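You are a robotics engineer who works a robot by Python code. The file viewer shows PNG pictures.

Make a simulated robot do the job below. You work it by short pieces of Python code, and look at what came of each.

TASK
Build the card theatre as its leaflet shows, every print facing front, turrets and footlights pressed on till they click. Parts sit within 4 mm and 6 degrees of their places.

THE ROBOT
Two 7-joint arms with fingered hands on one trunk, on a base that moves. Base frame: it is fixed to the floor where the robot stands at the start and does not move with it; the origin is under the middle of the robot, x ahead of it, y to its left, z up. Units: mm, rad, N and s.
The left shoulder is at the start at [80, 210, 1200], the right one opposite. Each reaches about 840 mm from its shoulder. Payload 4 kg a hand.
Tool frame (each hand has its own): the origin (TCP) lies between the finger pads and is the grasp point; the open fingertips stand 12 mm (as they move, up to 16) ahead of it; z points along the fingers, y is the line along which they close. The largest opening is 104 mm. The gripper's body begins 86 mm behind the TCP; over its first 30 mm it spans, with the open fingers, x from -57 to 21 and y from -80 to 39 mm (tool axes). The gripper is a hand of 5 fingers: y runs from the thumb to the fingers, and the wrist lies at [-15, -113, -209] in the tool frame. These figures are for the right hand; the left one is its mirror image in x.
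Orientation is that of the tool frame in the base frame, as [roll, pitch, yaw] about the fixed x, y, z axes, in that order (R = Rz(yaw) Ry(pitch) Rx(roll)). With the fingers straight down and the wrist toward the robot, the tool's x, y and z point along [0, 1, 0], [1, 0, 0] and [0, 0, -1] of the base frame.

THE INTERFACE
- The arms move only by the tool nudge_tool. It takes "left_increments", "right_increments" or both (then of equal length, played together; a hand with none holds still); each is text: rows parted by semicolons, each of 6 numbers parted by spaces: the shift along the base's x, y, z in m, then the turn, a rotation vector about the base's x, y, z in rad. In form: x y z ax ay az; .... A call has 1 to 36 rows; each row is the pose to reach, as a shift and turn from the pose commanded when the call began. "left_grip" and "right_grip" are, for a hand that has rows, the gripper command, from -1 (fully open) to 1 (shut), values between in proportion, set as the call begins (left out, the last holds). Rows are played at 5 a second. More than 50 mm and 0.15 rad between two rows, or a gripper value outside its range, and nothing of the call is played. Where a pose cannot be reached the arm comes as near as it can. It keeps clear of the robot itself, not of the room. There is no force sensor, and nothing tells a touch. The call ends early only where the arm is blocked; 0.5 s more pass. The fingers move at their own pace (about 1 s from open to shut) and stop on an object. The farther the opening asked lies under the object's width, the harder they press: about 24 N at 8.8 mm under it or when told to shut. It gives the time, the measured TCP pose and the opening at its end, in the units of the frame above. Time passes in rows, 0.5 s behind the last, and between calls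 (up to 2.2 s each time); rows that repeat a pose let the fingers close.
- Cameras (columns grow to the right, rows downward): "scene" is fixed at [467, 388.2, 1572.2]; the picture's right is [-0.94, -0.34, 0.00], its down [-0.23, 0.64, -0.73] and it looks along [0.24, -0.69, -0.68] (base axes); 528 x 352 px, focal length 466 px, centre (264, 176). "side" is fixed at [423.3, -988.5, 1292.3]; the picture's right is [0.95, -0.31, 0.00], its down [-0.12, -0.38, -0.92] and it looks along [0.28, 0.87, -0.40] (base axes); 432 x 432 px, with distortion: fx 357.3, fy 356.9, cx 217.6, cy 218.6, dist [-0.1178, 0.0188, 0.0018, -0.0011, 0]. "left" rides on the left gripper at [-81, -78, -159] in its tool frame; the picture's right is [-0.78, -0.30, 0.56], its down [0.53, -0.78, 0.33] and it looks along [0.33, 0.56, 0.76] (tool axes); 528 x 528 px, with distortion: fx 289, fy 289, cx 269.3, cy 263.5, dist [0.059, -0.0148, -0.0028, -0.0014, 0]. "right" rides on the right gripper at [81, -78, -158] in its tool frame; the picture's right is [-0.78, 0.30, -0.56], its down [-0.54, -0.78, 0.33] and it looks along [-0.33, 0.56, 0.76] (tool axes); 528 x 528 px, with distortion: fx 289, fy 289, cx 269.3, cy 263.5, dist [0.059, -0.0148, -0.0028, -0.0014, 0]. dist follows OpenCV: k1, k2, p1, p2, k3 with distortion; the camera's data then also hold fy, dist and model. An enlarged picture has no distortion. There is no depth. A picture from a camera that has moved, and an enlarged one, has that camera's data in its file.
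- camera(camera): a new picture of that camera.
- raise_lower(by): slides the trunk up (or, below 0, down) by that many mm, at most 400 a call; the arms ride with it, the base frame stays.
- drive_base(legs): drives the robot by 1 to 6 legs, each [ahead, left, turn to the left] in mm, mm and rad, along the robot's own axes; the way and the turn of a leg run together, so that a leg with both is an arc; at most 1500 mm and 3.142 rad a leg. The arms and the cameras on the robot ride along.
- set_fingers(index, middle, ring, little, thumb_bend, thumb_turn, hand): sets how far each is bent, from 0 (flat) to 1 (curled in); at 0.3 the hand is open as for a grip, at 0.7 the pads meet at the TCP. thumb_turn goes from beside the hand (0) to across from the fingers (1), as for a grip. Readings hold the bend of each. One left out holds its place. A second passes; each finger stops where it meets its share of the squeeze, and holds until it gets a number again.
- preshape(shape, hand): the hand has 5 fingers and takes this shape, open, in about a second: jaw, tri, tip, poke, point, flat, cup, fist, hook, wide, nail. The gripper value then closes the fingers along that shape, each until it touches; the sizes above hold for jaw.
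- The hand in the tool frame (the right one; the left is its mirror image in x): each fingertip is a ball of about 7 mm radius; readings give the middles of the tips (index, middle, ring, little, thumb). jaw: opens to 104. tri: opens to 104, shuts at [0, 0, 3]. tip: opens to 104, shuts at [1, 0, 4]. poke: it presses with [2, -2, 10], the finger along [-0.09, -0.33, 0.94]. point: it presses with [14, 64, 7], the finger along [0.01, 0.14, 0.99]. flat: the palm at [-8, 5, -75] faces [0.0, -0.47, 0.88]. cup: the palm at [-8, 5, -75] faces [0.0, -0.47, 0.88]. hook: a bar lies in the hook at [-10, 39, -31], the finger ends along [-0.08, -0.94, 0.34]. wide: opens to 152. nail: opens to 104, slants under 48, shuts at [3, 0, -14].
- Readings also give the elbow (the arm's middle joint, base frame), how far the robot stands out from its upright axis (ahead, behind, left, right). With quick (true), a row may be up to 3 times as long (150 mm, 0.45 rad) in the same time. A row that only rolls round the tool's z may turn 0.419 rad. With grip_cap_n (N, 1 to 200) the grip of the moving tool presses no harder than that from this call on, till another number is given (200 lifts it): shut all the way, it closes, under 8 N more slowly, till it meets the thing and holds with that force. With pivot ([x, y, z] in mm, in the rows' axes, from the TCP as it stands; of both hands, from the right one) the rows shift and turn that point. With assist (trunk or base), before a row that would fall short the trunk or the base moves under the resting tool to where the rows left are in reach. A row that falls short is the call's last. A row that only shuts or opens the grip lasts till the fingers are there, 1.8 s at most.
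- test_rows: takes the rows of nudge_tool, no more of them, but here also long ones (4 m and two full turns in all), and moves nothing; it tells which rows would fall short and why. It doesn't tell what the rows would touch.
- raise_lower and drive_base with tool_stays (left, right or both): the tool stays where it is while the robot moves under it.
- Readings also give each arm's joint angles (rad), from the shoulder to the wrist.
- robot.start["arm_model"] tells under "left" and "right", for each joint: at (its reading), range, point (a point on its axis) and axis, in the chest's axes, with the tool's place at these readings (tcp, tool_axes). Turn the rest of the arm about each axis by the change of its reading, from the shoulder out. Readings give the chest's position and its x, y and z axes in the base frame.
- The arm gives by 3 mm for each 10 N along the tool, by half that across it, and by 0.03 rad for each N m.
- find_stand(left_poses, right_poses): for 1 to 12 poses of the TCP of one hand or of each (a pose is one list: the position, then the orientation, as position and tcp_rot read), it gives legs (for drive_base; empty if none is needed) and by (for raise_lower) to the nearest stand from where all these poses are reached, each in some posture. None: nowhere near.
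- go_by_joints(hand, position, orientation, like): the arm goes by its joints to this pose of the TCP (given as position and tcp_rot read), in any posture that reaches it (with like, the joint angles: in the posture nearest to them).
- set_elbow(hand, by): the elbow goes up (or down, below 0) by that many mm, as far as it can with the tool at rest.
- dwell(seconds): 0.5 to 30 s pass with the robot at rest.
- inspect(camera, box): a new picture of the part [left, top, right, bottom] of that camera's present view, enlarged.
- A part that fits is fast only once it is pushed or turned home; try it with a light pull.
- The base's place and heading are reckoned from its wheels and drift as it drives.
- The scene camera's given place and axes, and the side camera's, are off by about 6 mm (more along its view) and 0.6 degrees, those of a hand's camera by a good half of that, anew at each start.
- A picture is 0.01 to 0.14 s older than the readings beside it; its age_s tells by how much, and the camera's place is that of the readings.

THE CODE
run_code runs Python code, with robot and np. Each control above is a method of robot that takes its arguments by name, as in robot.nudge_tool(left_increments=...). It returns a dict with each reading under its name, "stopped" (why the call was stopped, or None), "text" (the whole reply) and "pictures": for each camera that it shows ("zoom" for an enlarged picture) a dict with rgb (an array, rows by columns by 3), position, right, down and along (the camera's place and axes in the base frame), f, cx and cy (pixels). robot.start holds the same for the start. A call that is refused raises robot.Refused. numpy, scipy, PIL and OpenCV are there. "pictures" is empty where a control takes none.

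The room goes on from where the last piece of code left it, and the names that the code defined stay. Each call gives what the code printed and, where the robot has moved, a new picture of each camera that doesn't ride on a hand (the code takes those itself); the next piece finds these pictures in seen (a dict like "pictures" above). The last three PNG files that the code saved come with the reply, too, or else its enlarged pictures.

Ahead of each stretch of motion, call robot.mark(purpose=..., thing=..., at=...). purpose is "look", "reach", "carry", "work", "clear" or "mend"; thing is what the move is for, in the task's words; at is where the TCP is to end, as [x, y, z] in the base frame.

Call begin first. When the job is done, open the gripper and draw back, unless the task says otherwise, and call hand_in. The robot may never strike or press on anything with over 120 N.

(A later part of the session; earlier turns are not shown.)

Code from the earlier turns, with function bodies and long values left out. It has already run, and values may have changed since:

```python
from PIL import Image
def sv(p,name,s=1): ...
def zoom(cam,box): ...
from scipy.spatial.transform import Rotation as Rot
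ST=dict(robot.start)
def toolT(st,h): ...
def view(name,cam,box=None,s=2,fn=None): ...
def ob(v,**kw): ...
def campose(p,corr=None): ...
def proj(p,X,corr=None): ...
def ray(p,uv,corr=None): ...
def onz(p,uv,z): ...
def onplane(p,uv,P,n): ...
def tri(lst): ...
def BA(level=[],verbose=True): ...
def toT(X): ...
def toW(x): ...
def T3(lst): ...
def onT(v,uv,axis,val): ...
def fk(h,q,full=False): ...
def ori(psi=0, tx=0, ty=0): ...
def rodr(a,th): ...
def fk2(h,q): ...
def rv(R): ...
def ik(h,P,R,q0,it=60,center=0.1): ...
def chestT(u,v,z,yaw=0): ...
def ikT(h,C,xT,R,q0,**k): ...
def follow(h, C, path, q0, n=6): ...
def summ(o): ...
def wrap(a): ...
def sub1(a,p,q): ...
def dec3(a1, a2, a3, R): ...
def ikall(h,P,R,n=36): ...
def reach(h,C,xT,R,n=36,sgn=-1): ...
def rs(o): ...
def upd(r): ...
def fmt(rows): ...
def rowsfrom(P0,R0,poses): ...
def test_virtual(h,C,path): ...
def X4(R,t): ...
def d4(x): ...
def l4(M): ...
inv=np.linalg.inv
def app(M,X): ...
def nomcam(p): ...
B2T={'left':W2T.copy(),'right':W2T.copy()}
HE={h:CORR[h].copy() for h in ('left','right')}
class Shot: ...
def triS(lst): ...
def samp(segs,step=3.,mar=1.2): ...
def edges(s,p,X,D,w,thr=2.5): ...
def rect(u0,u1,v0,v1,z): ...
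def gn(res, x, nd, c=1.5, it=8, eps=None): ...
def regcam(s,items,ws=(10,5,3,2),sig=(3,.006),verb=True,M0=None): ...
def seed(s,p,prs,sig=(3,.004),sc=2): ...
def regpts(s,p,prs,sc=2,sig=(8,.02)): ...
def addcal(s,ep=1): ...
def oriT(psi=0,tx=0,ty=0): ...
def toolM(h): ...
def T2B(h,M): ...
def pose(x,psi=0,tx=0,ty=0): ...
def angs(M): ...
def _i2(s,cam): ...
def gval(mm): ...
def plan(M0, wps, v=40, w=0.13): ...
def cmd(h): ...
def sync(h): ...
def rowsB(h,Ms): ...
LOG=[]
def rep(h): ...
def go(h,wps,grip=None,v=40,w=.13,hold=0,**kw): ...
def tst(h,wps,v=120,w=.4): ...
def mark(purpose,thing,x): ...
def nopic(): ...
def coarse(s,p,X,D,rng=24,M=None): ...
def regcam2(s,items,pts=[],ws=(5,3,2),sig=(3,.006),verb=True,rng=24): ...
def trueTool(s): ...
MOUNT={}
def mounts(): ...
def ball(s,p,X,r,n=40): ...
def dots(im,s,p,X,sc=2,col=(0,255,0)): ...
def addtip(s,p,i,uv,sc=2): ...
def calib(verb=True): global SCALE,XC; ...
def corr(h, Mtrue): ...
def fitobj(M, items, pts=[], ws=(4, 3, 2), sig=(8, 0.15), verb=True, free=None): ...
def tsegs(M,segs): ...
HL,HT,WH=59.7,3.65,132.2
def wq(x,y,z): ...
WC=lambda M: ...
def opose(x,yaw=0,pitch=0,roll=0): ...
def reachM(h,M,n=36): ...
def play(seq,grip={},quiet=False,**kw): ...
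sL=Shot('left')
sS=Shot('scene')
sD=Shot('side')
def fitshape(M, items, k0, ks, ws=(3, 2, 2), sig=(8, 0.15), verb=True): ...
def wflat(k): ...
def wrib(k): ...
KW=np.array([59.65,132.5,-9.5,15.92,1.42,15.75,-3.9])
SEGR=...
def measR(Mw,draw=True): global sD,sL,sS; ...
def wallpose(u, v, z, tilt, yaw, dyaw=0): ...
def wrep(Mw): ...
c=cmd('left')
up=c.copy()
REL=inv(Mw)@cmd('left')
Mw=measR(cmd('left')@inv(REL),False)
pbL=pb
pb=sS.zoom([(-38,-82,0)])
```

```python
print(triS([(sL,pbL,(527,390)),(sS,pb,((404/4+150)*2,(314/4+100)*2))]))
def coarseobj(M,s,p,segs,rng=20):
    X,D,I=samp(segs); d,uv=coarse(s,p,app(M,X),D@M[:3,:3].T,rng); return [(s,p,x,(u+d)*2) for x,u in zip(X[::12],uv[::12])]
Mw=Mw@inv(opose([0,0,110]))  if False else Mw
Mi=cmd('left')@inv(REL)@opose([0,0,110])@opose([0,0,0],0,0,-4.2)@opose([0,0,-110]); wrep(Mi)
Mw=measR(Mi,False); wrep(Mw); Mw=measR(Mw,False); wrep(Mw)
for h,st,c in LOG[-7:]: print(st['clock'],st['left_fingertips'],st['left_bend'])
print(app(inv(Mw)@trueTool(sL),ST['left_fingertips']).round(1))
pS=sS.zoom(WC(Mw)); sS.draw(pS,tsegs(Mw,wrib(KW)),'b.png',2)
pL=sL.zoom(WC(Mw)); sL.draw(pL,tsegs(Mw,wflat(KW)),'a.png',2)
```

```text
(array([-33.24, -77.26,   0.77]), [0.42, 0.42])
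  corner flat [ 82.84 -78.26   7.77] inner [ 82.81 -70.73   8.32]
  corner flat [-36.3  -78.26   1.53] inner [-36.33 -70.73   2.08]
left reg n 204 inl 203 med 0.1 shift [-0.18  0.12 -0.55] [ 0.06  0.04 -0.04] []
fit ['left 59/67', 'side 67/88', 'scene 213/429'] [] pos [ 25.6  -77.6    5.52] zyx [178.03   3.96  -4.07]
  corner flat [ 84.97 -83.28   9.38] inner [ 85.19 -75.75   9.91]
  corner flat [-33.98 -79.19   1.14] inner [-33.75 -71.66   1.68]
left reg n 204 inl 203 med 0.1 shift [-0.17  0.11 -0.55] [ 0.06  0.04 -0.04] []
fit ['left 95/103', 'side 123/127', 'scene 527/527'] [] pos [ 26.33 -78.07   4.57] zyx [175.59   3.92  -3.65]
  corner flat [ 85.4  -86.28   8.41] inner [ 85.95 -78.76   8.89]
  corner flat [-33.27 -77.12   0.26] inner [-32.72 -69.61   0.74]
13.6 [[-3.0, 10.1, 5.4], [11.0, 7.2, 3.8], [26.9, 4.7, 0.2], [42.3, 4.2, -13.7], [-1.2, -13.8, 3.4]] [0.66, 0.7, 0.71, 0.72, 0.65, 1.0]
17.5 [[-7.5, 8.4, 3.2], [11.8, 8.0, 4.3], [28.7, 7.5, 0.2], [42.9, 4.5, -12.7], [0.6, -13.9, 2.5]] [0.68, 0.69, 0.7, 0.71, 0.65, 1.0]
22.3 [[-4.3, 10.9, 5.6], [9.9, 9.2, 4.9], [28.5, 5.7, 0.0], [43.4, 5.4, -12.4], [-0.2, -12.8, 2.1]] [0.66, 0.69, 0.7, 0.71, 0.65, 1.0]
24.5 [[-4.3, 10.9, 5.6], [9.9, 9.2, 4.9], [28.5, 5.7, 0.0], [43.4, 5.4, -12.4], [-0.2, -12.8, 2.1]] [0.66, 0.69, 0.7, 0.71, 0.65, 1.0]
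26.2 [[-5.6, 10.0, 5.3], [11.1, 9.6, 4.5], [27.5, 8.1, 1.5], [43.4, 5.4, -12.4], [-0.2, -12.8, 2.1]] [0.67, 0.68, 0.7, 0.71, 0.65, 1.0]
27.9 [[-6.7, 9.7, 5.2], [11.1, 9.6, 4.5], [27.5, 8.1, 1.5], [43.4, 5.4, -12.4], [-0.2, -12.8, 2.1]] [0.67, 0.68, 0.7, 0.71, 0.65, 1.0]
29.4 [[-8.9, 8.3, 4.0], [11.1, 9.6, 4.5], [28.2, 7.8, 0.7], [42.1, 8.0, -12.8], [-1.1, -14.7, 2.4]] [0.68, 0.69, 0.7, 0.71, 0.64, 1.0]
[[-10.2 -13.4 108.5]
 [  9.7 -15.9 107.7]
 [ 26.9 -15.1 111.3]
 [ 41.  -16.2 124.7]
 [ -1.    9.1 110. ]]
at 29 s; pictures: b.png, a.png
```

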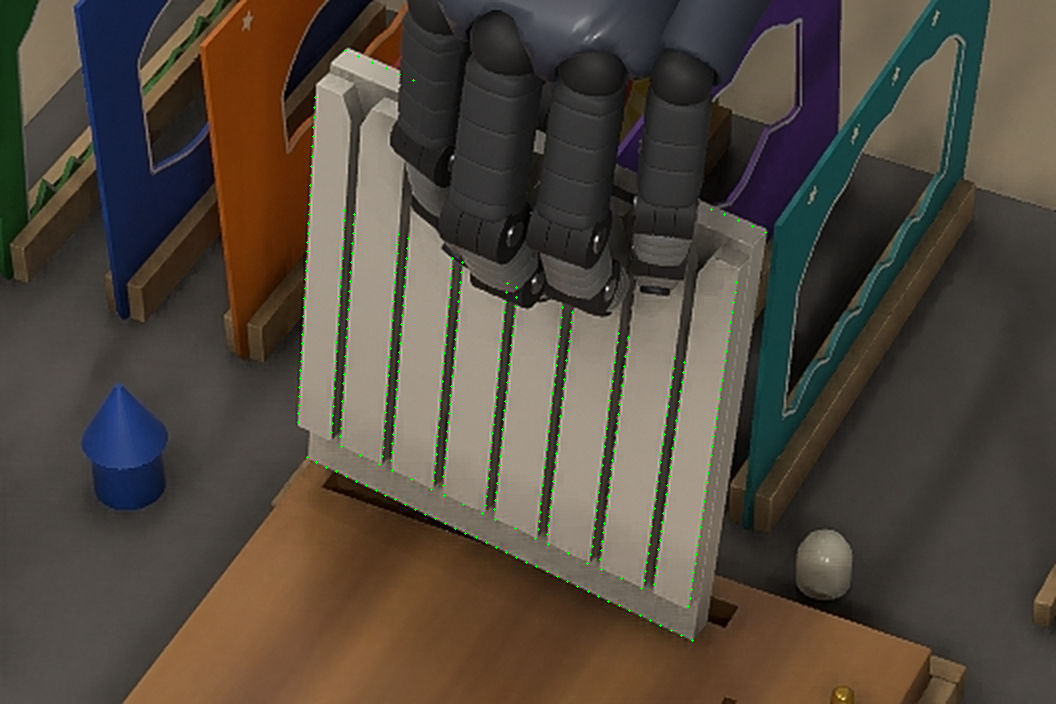

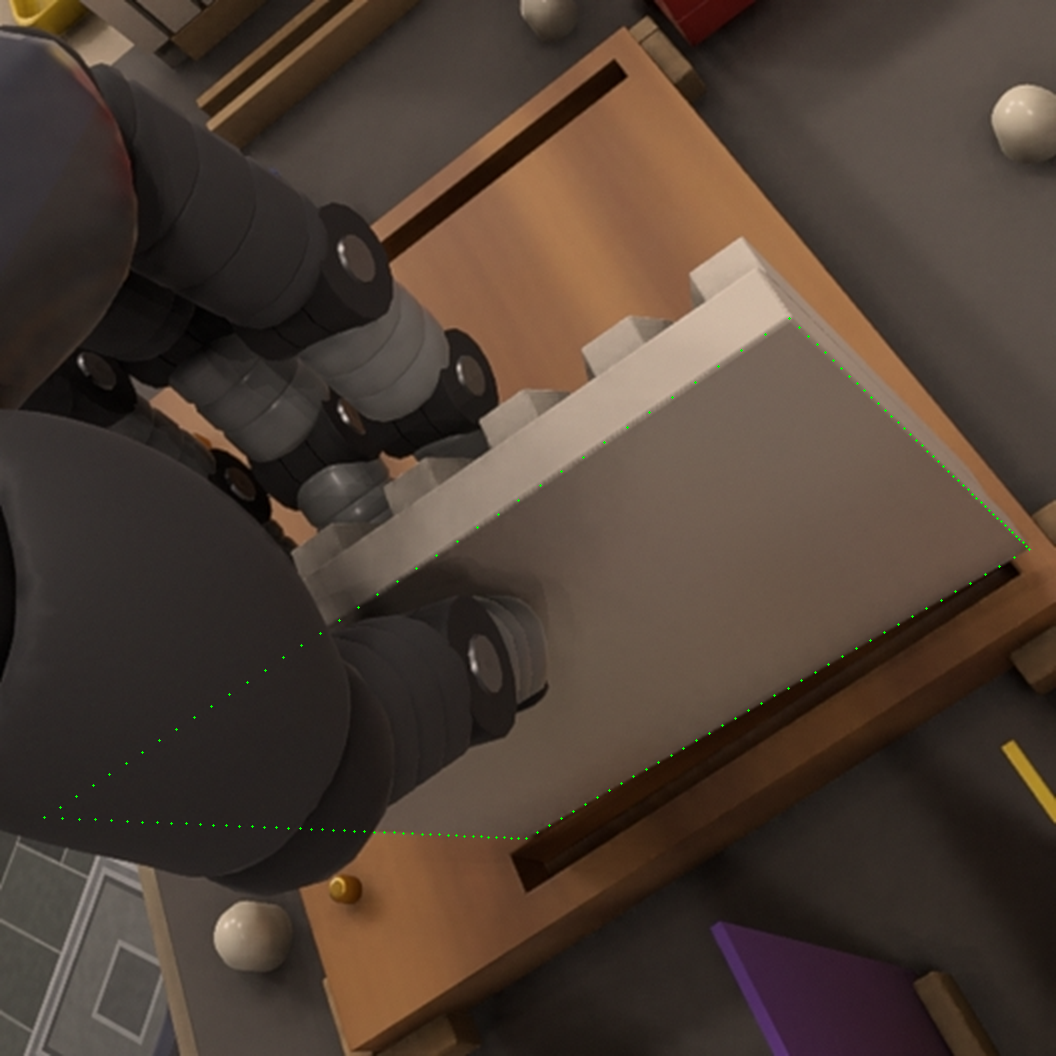

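```python
REL=inv(Mw)@cmd('left'); c=cmd('left'); up=c.copy(); up[2,3]+=5
go('left',[(up,3)],hold=5,grip_cap_n=9)
print(ST['left_fingertips'],ST['left_bend'])
def measR2(Mw):
    global sL,sS,sD,pL
    sL=Shot('left'); pL=p=sL.zoom([(89.5,94,0),(89.5,-94,0),(-89.5,-94,0),(20,94,0)])
    regcam2(sL,[(p,SEGR)],sig=(1.5,.003),rng=12,verb=False)
    sS=Shot('scene'); sD=Shot('side'); pS=sS.zoom(WC(Mw),m=10); pD=sD.zoom(WC(Mw),m=8)
    Mw=fitobj(Mw,[(sL,p,wflat(KW)),(sD,pD,wflat(KW)[1:]),(sS,pS,wrib(KW)[14:-2])],ws=(18,12,8,5),verb=False)
    Mw=fitobj(Mw,[(sL,p,wflat(KW)[1:]),(sD,pD,wflat(KW)[1:]),(sS,pS,wrib(KW)[:-3])],ws=(3,2,2))
    print('  in hand',Rot.from_matrix((inv(Mw)@trueTool(sL)@inv(X4(oriT(-90),[0,0,0])))[:3,:3]).as_euler('ZYX',degrees=True).round(2)); return Mw
Mw=measR2(cmd('left')@inv(REL)); wrep(Mw); nopic()
```

```text
left t 31.1 at [ 18.5 -76.9 122.6] [82.4 -3.9 -4.4] read-cmd [ 0.2  2.2 -1.4] [ 0.3  -0.2   0.27] gap 5.0 q [-1.37  1.22  1.59  0.81 -2.   -1.57  2.08]
[[-7.0, 8.5, 4.3], [12.3, 10.3, 5.1], [27.9, 8.7, -0.3], [42.7, 7.4, -13.6], [0.7, -16.2, 2.3]] [0.68, 0.67, 0.69, 0.7, 0.65, 1.0]
fit ['left 99/100', 'side 128/137', 'scene 528/530'] [] pos [ 22.21 -77.02   8.97] zyx [173.86   2.6   -4.15]
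  in hand [-1.55  1.9   0.42]
  corner flat [ 81.07 -87.01  11.41] inner [ 81.86 -79.52  11.96]
  corner flat [-37.42 -74.26   6.  ] inner [-36.64 -66.77   6.55]
at 31 s; pictures: scene, side, a.png
```

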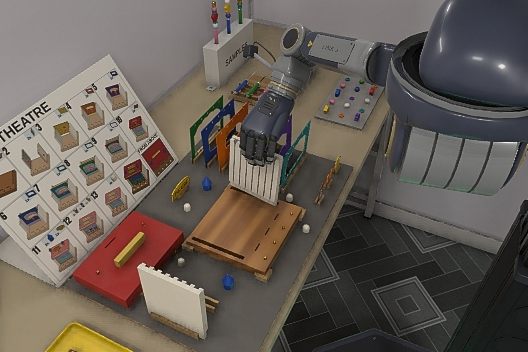

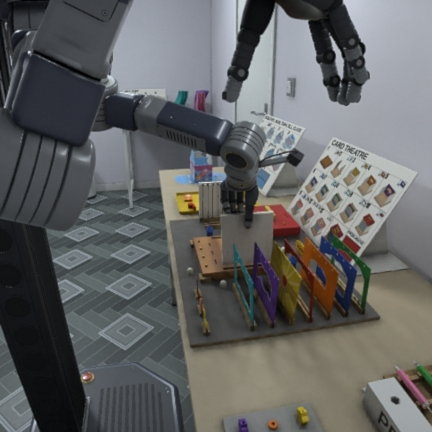

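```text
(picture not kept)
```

```python
REL=inv(Mw)@cmd('left')
go('left',[wallpose(-36.3,-82.55,3,3,180)@REL],v=3,w=.03,hold=3); print(ST['left_fingertips'])
Mw=measR2(cmd('left')@inv(REL)); wrep(Mw); nopic()
```

```text
left t 33.0 at [ 19.7 -76.7 120.1] [88.3  0.4 -4.9] read-cmd [ 0.9  0.1 -1. ] [ 0.16 -0.19  0.24] gap 6.8 q [-1.35  1.23  1.61  0.84 -1.94 -1.56  2.13]
[[-7.0, 8.5, 4.3], [11.4, 8.7, 3.9], [27.9, 8.7, -0.3], [42.1, 8.2, -13.2], [0.2, -15.8, 3.2]]
fit ['left 87/102', 'side 125/132', 'scene 524/528'] [] pos [ 23.88 -83.27   6.27] zyx [-179.85    3.24   -0.08]
  in hand [-1.77  1.68  0.49]
  corner flat [ 83.44 -86.77   9.63] inner [ 83.42 -79.22   9.64]
  corner flat [-35.66 -87.08   2.89] inner [-35.68 -79.53   2.9 ]
at 33 s; pictures: scene, side, a.png
```

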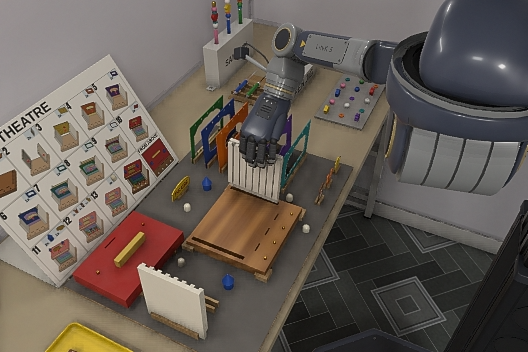

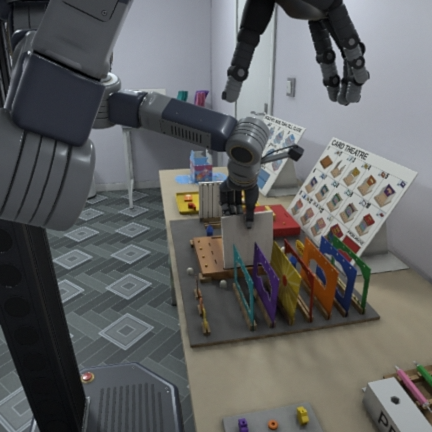

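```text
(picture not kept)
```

```python
pbL=sL.zoom([(-30,-86,0)]); pb=sS.zoom([(-38,-82,0)])
def crop(s,p,X,half=60,sc=6,segs=(),pts=()):
    u,v=s.pr(p,np.array(X,float)); H,W=p['rgb'].shape[:2]; x0=int(np.clip(u-half,0,W-2*half)); y0=int(np.clip(v-half,0,H-2*half))
    q=dict(p); q['rgb']=p['rgb'][y0:y0+2*half,x0:x0+2*half]; q['cx']=p['cx']-x0; q['cy']=p['cy']-y0
    return s.draw(q,segs,None,sc,pts),q
def row(ims,fn='a.png'):
    W=sum(i.width for i in ims); o=Image.new('RGB',(W,max(i.height for i in ims))); x=0
    for i in ims: o.paste(i,(x,0)); x+=i.width
    o.save(fn)
pts=[app(Mw,(KW[0],HT,0)),app(Mw,(KW[0],KW[6],0)),(-37.8,-86.6,0),(-37.8,-78.5,0)]
i1,q1=crop(sL,pbL,(-30,-86,0),70,5,pts=pts); i2,q2=crop(sS,pb,(-36,-82,0),44,8,pts=pts); row([i1,i2])
```

```text
at 33 s; pictures: a.png
```

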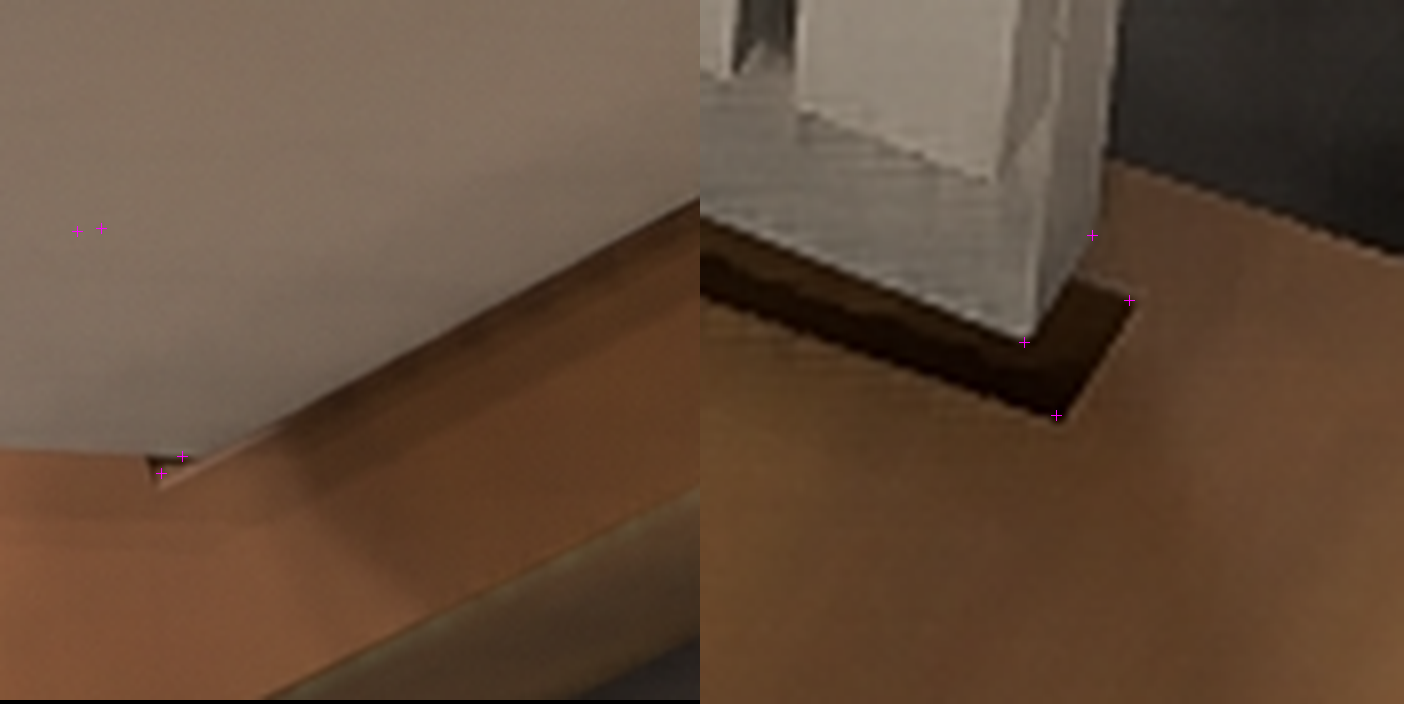

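```python
def shift(h,d,v=1.5,hold=2,**k):
    c=cmd(h); c[:3,3]+=d; return go(h,[c],v=v,hold=hold,**k)
REL=inv(Mw)@cmd('left')
go('left',[wallpose(-35.9,-82.4,1.2,3.2,180)@REL],v=1.2,w=.02,hold=3)
```

```text
left t 34.3 at [ 19.8 -75.2 117.4] [88.3  0.4 -4.9] read-cmd [ 1.1  0.7 -1.9] [ 0.24 -0.23  0.39] gap 6.8 q [-1.35  1.23  1.61  0.84 -1.94 -1.56  2.13]
at 34 s; pictures: scene, side
```

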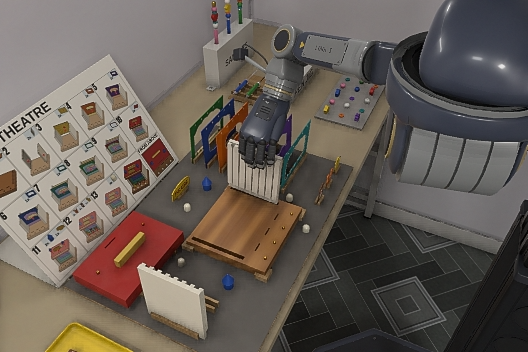

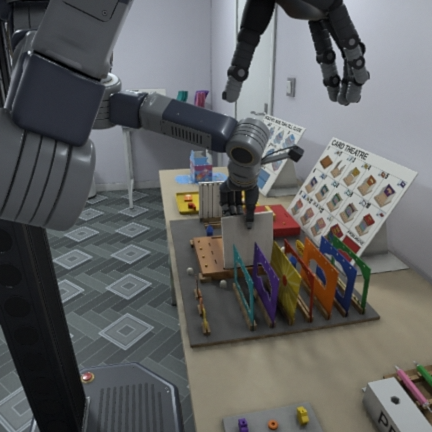

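```python
def look_corner():
    global pbL,pb
    pbL=sL.zoom([(-30,-86,0)]); pb=sS.zoom([(-38,-82,0)])
    pts=[app(Mw,(KW[0],HT,0)),app(Mw,(KW[0],KW[6],0)),(-37.8,-86.6,0),(-37.8,-78.5,0)]
    i1,q1=crop(sL,pbL,(-30,-86,0),70,5,pts=pts); i2,q2=crop(sS,pb,(-36,-82,0),44,8,pts=pts); row([i1,i2])
Mw=measR2(cmd('left')@inv(REL)); wrep(Mw); look_corner()
```

```text
fit ['left 78/100', 'side 123/130', 'scene 523/528'] [] pos [ 24.74 -81.87   4.49] zyx [-180.      3.25   -0.22]
  in hand [-1.66  1.81  0.48]
  corner flat [ 84.3  -85.52   7.86] inner [ 84.29 -77.97   7.89]
  corner flat [-34.81 -85.52   1.09] inner [-34.81 -77.97   1.12]
at 34 s; pictures: a.png
```

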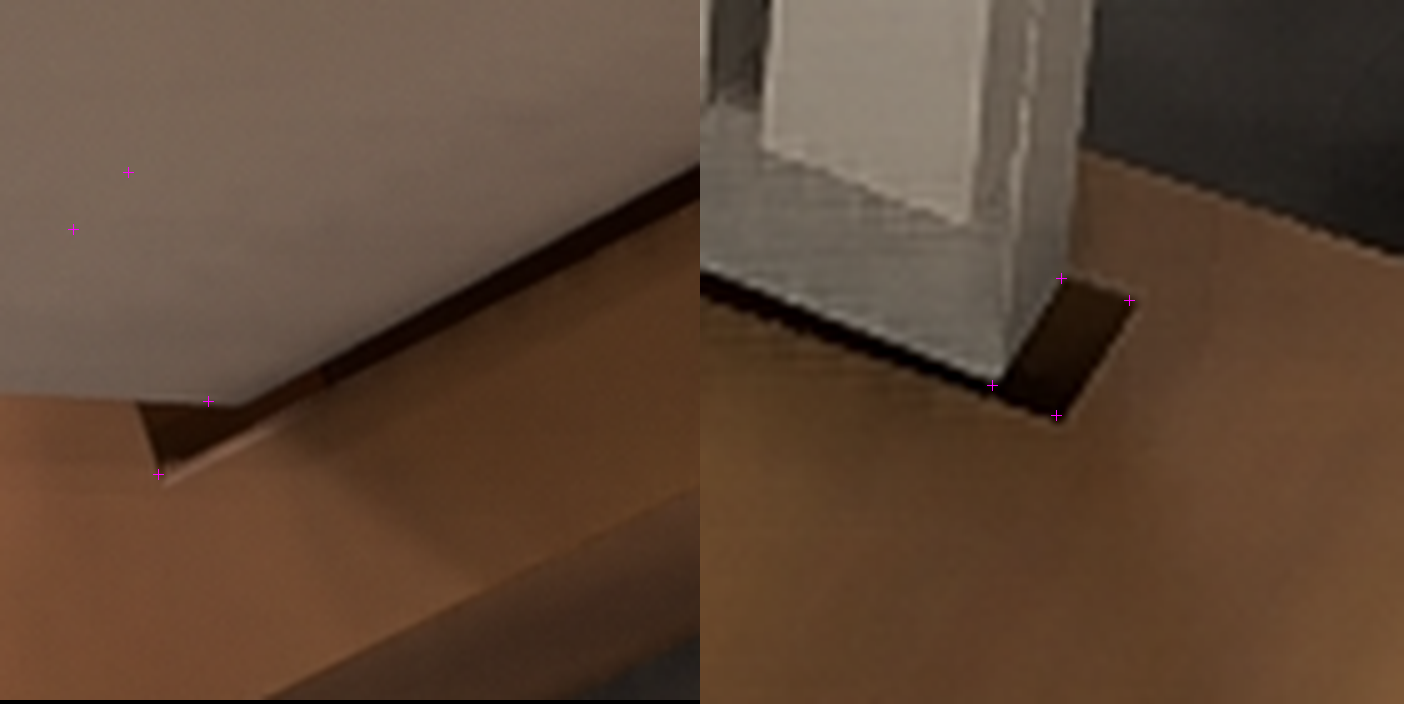

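```python
REL=inv(Mw)@cmd('left')
shift('left',[0,-0.2,-4],v=1.0,hold=2)
Mw=measR2(cmd('left')@inv(REL)); wrep(Mw); look_corner()
```

```text
left t 36.1 at [ 19.3 -74.5 115.6] [88.3  0.4 -4.9] read-cmd [0.6 1.6 0.3] [ 0.24 -0.23  0.39] gap 6.5 q [-1.35  1.22  1.61  0.83 -1.94 -1.55  2.13]
fit ['left 87/102', 'side 135/144', 'scene 524/526'] [] pos [ 20.47 -82.69   1.51] zyx [-176.82    0.94    0.52]
  in hand [-4.85  4.06 -0.12]
  corner flat [ 80.22 -83.02   2.52] inner [ 79.81 -75.49   2.45]
  corner flat [-38.88 -89.63   0.57] inner [-39.29 -82.1    0.5 ]
at 36 s; pictures: scene, side, a.png
```

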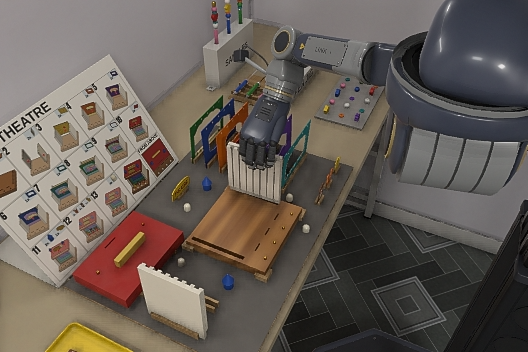

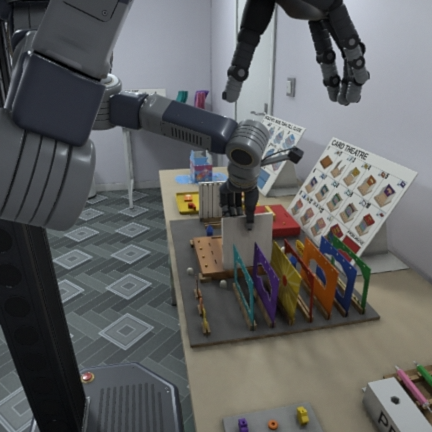

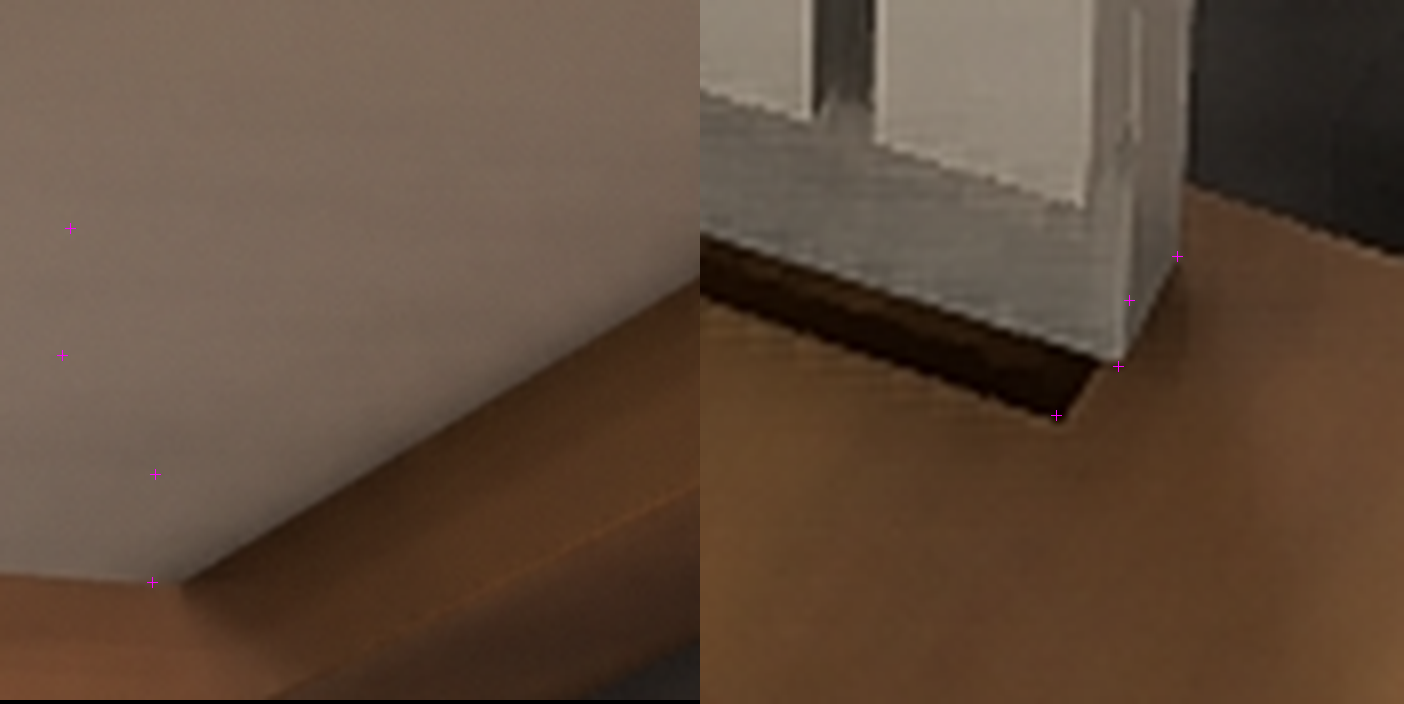

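```python
def wallpose(u,v,z,tilt,yaw,lean=0,dyaw=0):
    # lean: top toward the theatre's middle
    sg=1 if yaw else -1
    R=Rot.from_euler('z',dyaw,degrees=True).as_matrix()@Rot.from_euler('y',-tilt,degrees=True).as_matrix()@Rot.from_euler('x',-lean*sg,degrees=True).as_matrix()@Rot.from_euler('z',yaw,degrees=True).as_matrix()
    c=np.array([KW[0]*sg,-.125,0]); return X4(R,np.array([u,v,z])-R@c)
REL=inv(Mw)@cmd('left'); c=cmd('left'); up=c.copy(); up[2,3]+=3
go('left',[(up,2),(wallpose(-35,-85,3,4.5,180,6)@REL,3)],w=.03,hold=3)
Mw=measR2(cmd('left')@inv(REL)); wrep(Mw); look_corner()
```

```text
left t 38.2 at [ 16.1 -65.8 117.8] [84.6  5.6 -8.8] read-cmd [ 0.1  1.9 -2.2] [ 0.14 -0.04  0.36] gap 6.4 q [-1.48  1.22  1.66  1.09 -1.87 -1.38  2.  ]
fit ['left 99/102', 'side 124/134', 'scene 515/523'] [] pos [ 25.14 -84.98   6.13] zyx [178.57   5.4    6.05]
  in hand [-3.42  3.08 -0.08]
  corner flat [ 84.38 -90.09  12.13] inner [ 84.64 -82.58  11.34]
  corner flat [-34.35 -87.13   0.9 ] inner [-34.09 -79.63   0.11]
at 38 s; pictures: scene, side, a.png
```

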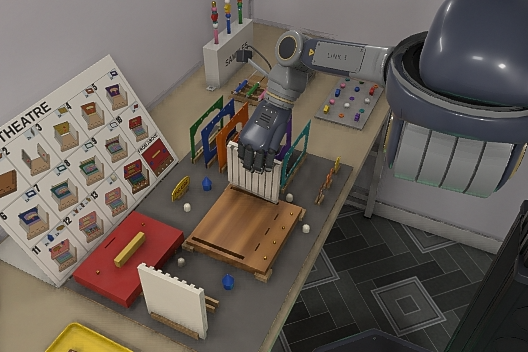

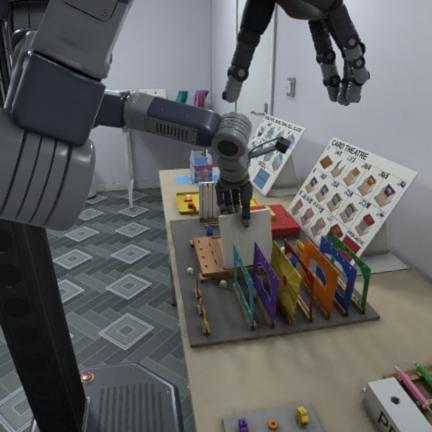

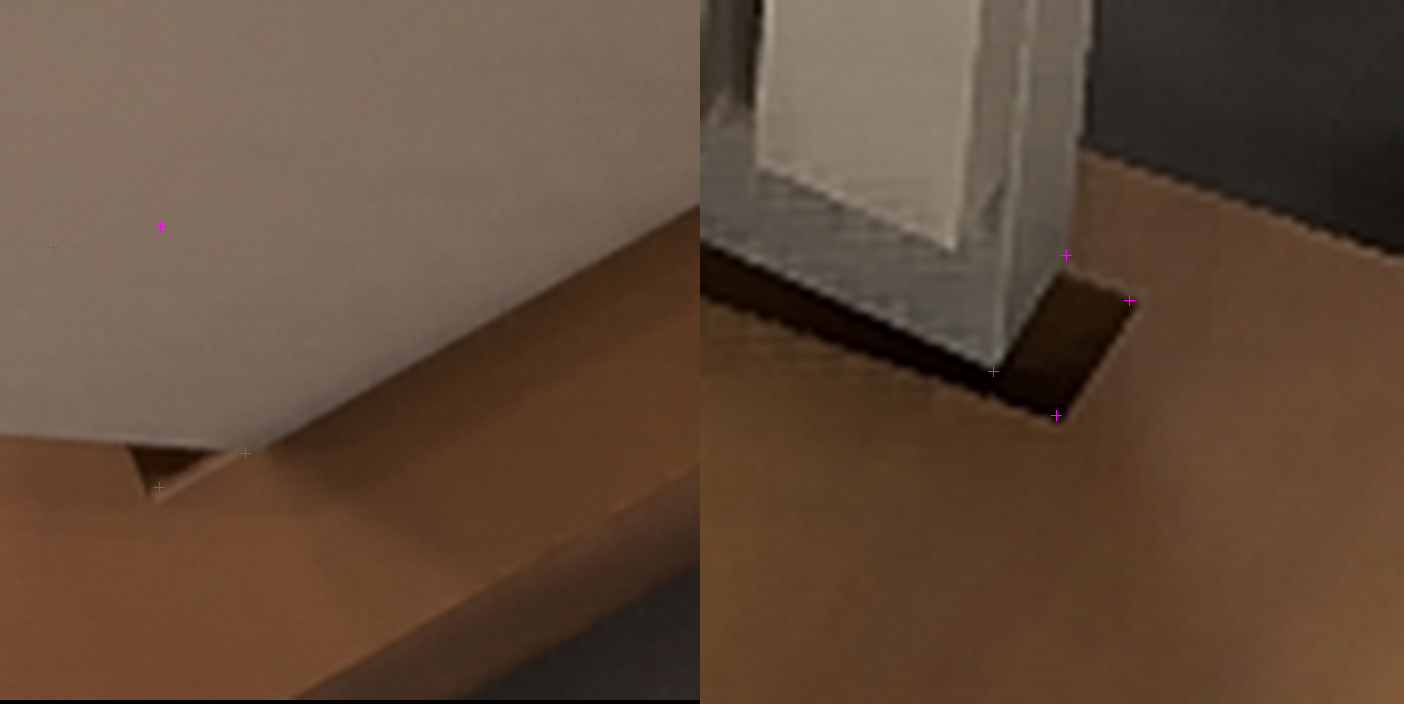

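```python
REL=inv(Mw)@cmd('left')
go('left',[(wallpose(-34.2,-83.3,-0.3,5.4,180,6)@REL,.8),(wallpose(-34.2,-80.8,-0.6,5.4,180,6)@REL,.9),(wallpose(-34.2,-80.8,-3,5.4,180,5)@REL,1)],w=.015,hold=2)
Mw=measR2(cmd('left')@inv(REL)); wrep(Mw); look_corner()
```

```text
left t 40.5 at [ 16.6 -65.5 116.2] [86.1  4.6 -8.8] read-cmd [ 1.   0.4 -0.6] [ 0.12 -0.1   0.31] gap 6.4 q [-1.47  1.22  1.65  1.06 -1.88 -1.41  2.04]
fit ['left 94/102', 'side 126/136', 'scene 514/522'] [] pos [ 25.06 -83.     3.3 ] zyx [179.62   5.66   6.  ]
  in hand [-3.02  2.86 -0.92]
  corner flat [ 84.36 -87.02   9.56] inner [ 84.48 -79.51   8.78]
  corner flat [-34.36 -86.23  -2.21] inner [-34.23 -78.73  -3.  ]
at 41 s; pictures: scene, side, a.png
```

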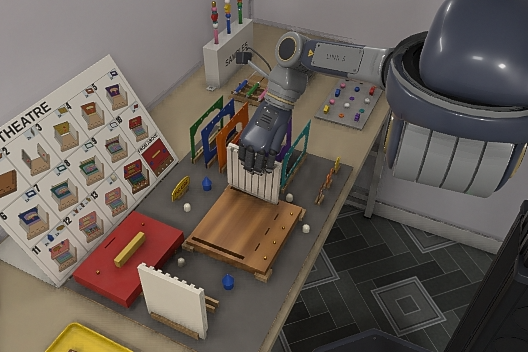

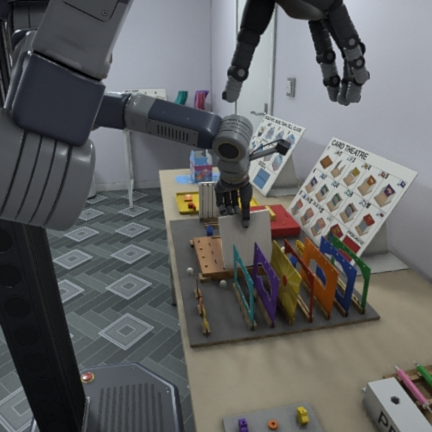

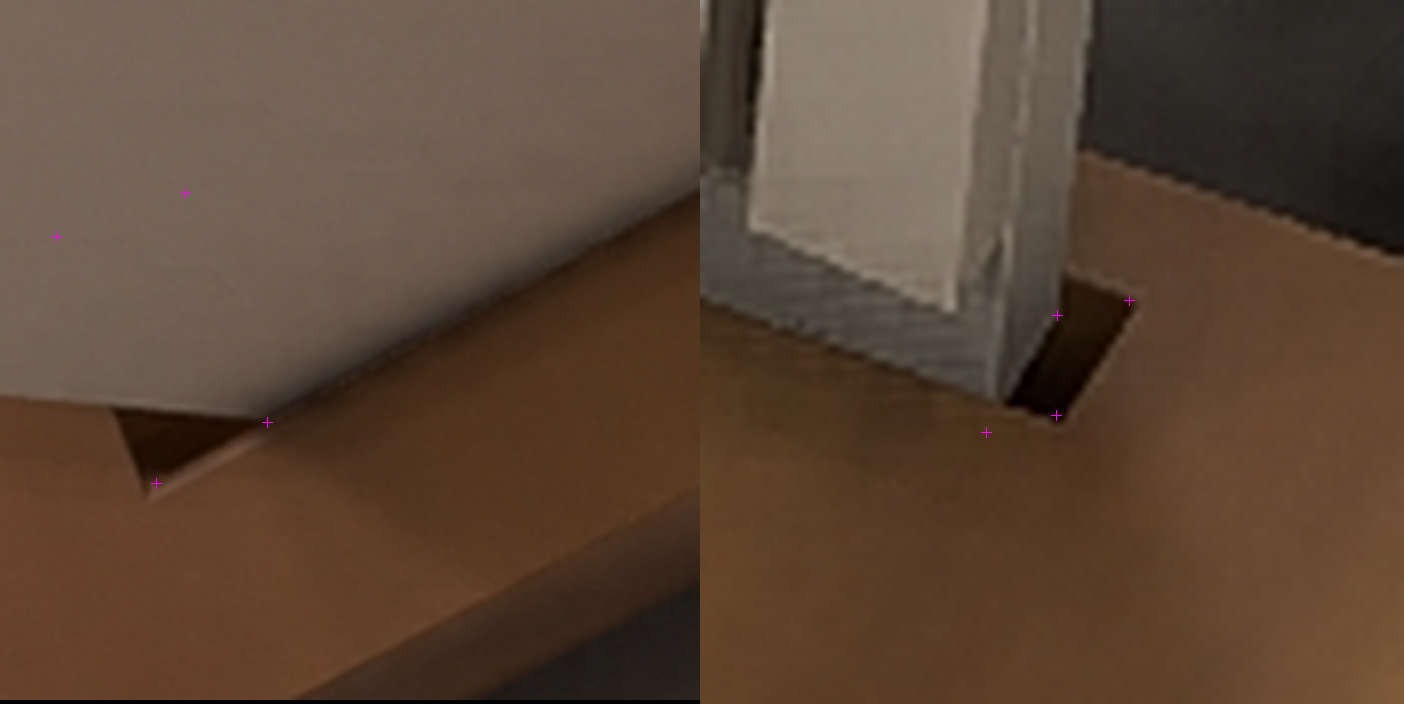

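```python
REL=inv(Mw)@cmd('left')
mark('work','side wall into the right slot',(wallpose(-37.6,-82.55,-16,0,180)@REL)[:3,3])
go('left',[(wallpose(-38.4,-82.5,-3.2,5,180,3.5,.3)@REL,2),(wallpose(-38.4,-82.5,-3.5,0,180,2,.5)@REL,2),(wallpose(-38,-82.5,-6,0,180,.5,.3)@REL,2)],w=.018,hold=1)
Mw=measR2(cmd('left')@inv(REL)); wrep(Mw); pb=sS.zoom([(86,-86,0),(-42,-86,0)],m=2); sv(pb,'a.png',2)
```

```text
left t 43.4 at [ 25.2 -75.4 107. ] [87.4 -0.7 -3. ] read-cmd [ 1.9  0.9 -2. ] [ 0.32 -0.35  0.44] gap 6.5 q [-1.3   1.22  1.61  0.75 -1.95 -1.57  2.14]
fit ['left 60/75', 'side 118/126', 'scene 504/514'] [] pos [ 21.99 -82.32  -3.36] zyx [-179.83   -0.38    0.51]
  in hand [-2.82  3.48 -1.32]
  corner flat [ 81.64 -85.8   -3.71] inner [ 81.62 -78.25  -3.78]
  corner flat [-37.65 -86.15  -2.93] inner [-37.67 -78.6   -3.  ]
at 43 s; pictures: scene, side, a.png
```

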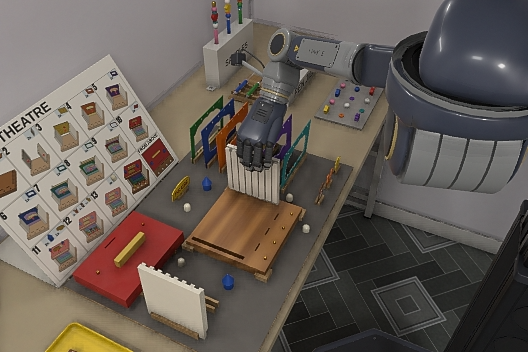

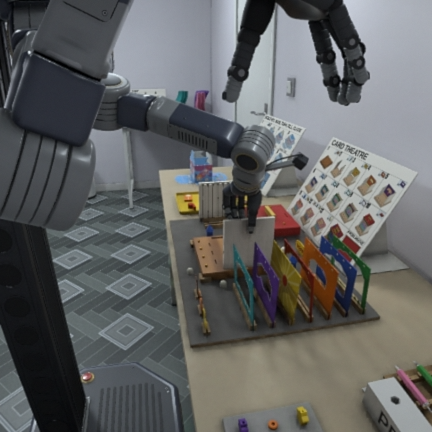

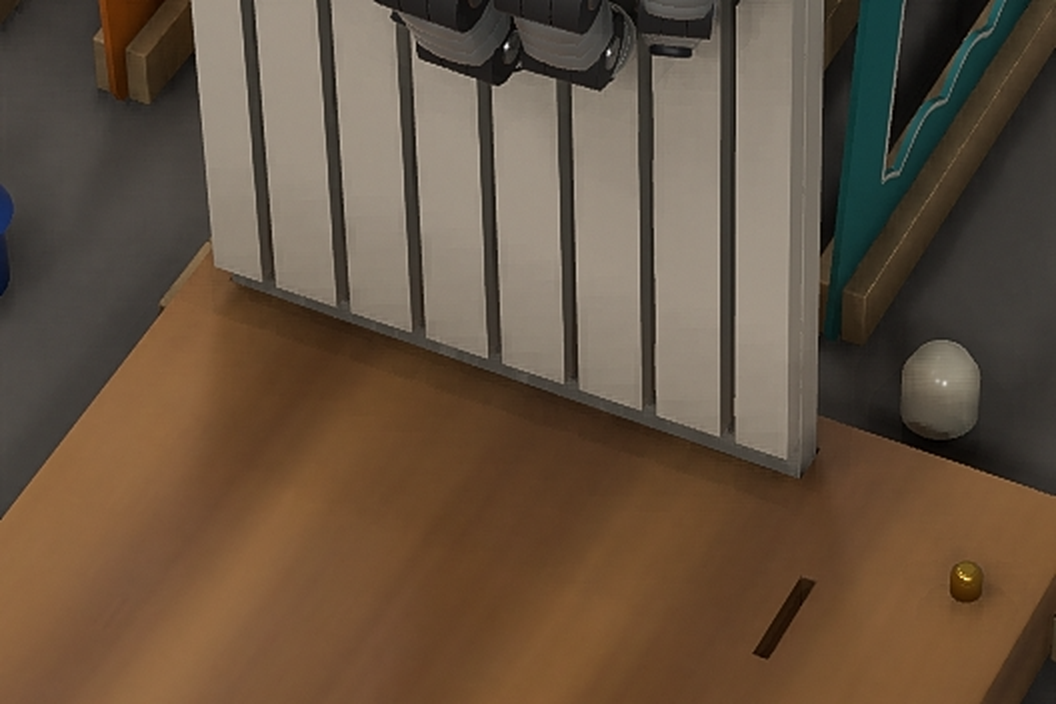

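```python
print('tool in wall',(inv(Mw)@trueTool(sL))[:3,3])
c=cmd('left'); c[:3,3]+=[0.4,0,-8]
go('left',[c],v=2,hold=1,grip_cap_n=16)
Mi=Mw.copy(); Mi[2,3]-=5
Mw=measR2(Mi); wrep(Mw); print('tool in wall',(inv(Mw)@trueTool(sL))[:3,3]); pb=sS.zoom([(86,-86,0),(-42,-86,0)],m=2); sv(pb,'a.png',1.5)
```

```text
tool in wall [ -1.362  -5.186 108.553]
left t 44.9 at [ 24.1 -76.  101. ] [87.5 -0.7 -3. ] read-cmd [0.4 0.3 0. ] [ 0.27 -0.35  0.5 ] gap 5.5 q [-1.29  1.2   1.6   0.72 -1.94 -1.57  2.16]
fit ['left 77/92', 'side 80/107', 'scene 476/503'] [] pos [ 22.08 -82.51  -2.42] zyx [-179.98   -0.67    0.25]
  in hand [-2.62  3.74 -0.98]
  corner flat [ 81.73 -86.13  -3.1 ] inner [ 81.72 -78.58  -3.13]
  corner flat [-37.57 -86.18  -1.71] inner [-37.57 -78.63  -1.74]
tool in wall [-0.487 -4.92  99.916]
at 45 s; pictures: scene, side, a.png
```

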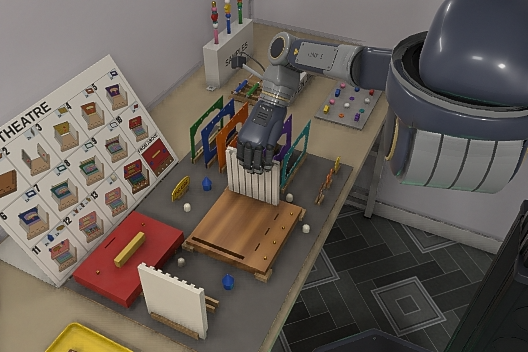

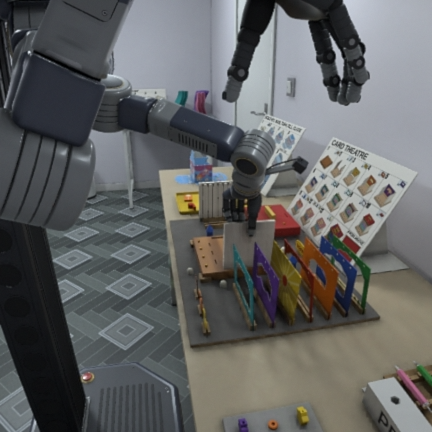

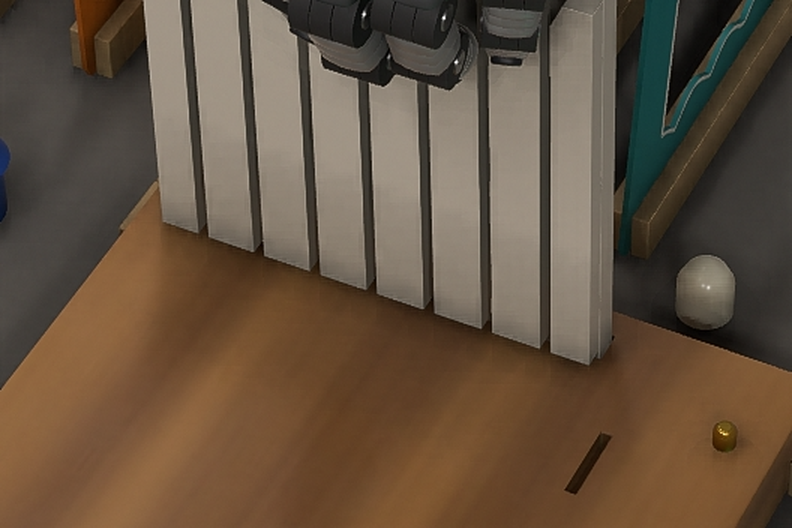

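```python
def wtop(k):
    hl,wh=k[:2]; return [((-hl,HT,wh),(hl,HT,wh)),((-hl,HT,wh),(-hl,HT,20)),((hl,HT,wh),(hl,HT,20))]
def measIn(Mw):
    global sL,sS,sD,pS
    sL=Shot('left'); p=sL.zoom([(89.5,94,0),(89.5,-94,0),(-89.5,-94,0),(20,94,0)])
    regcam2(sL,[(p,SEGR)],sig=(1.5,.003),rng=12,verb=False)
    sS=Shot('scene'); sD=Shot('side'); pS=sS.zoom(WC(Mw),m=10); pD=sD.zoom(WC(Mw),m=8)
    Mw=fitobj(Mw,[(sL,p,wtop(KW)),(sD,pD,wtop(KW))],ws=(14,8,5),verb=False)
    return fitobj(Mw,[(sL,p,wtop(KW)),(sD,pD,wtop(KW)),(sS,pS,wrib(KW)[:-3])],ws=(3,2,2))
Mw=measIn(opose([22.1,-82.5,-11],180)); print('tool in wall',(inv(Mw)@trueTool(sL))[:3,3]); sS.draw(pS,tsegs(Mw,wrib(KW)),'a.png',1.5)
```

```text
fit ['left 51/61', 'side 105/111', 'scene 505/521'] [] pos [ 21.95 -82.33 -10.73] zyx [179.99  -0.72   0.  ]
tool in wall [ -0.407  -5.185 108.204]
at 45 s; pictures: a.png
```

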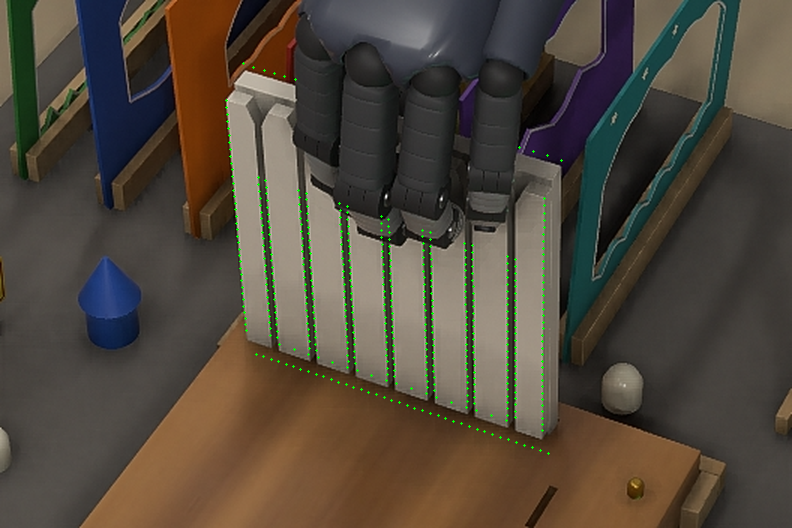

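```python
REL=inv(Mw)@cmd('left')
go('left',[opose([22.1,-82.4,-17],180)@REL],v=2,hold=1)
Mw=measIn(opose([22.1,-82.4,-15.3],180)); print('tool in wall',(inv(Mw)@trueTool(sL))[:3,3]); sS.draw(pS,[],'a.png',1.5)
```

```text
left t 46.2 at [ 22.5 -76.7  98.2] [87.3 -1.  -3.8] read-cmd [ 0.  -0.4  3.5] [ 0.57 -0.39  0.34] gap 5.8 q [-1.29  1.21  1.63  0.72 -1.98 -1.56  2.17]
fit ['left 48/59', 'side 110/117', 'scene 507/518'] [] pos [ 22.15 -82.29 -11.84] zyx [-180.      0.05   -0.04]
tool in wall [ -0.468  -5.27  107.52 ]
at 46 s; pictures: scene, side, a.png
```

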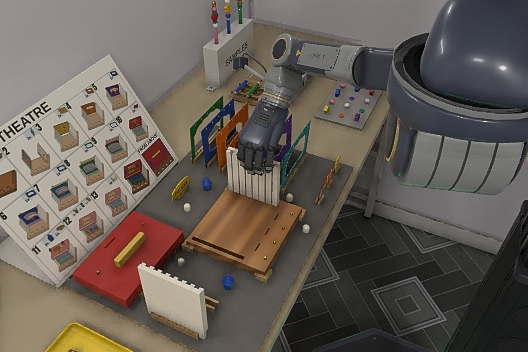

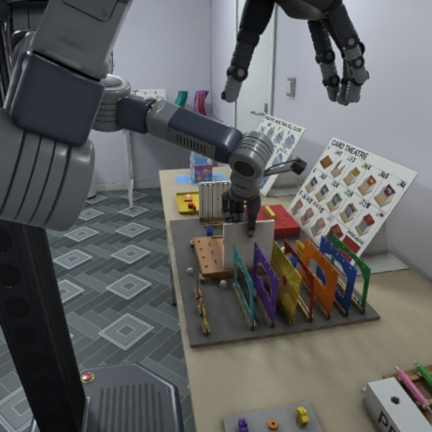

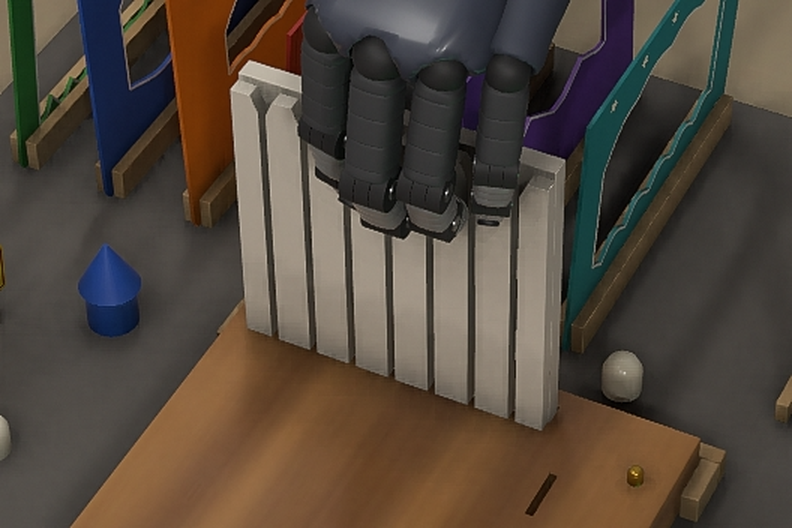

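```python
h,st,cB=[l for l in LOG if abs(l[1]['clock']-29.4)<.05][0]
P,R=toolT(st,'left'); Mc=B2T['left']@X4(R,P)@MOUNT['left']@d4(HE['left']); Mc[:3,3]/=SCALE
def pj(X): x=app(inv(Mc),X); return x[:2]/x[2]*1734*2
o=np.array([482,434])-pj((-37.8,-78.5,0)); print(pj((-37.8,-86.6,0))+o,pj((-89.5,-94.25,0))+o)
for d in (10,12,14,16,18): print(d,pj((-37.8,-78.5,-d))+o)
pb=sS.zoom([(-38,-82,0)]); i2,q2=crop(sS,pb,(-36,-82,0),44,8); 
pd=sD.zoom([(-38,-82,0)]); i3,q3=crop(sD,pd,(-36,-82,0),44,8); row([i2,i3])
```

```text
[523.394 530.976] [ 57.019 949.28 ]
10 [537.641 446.188]
12 [548.424 448.551]
14 [559.097 450.888]
16 [569.66  453.202]
18 [580.116 455.493]
at 46 s; pictures: a.png
```

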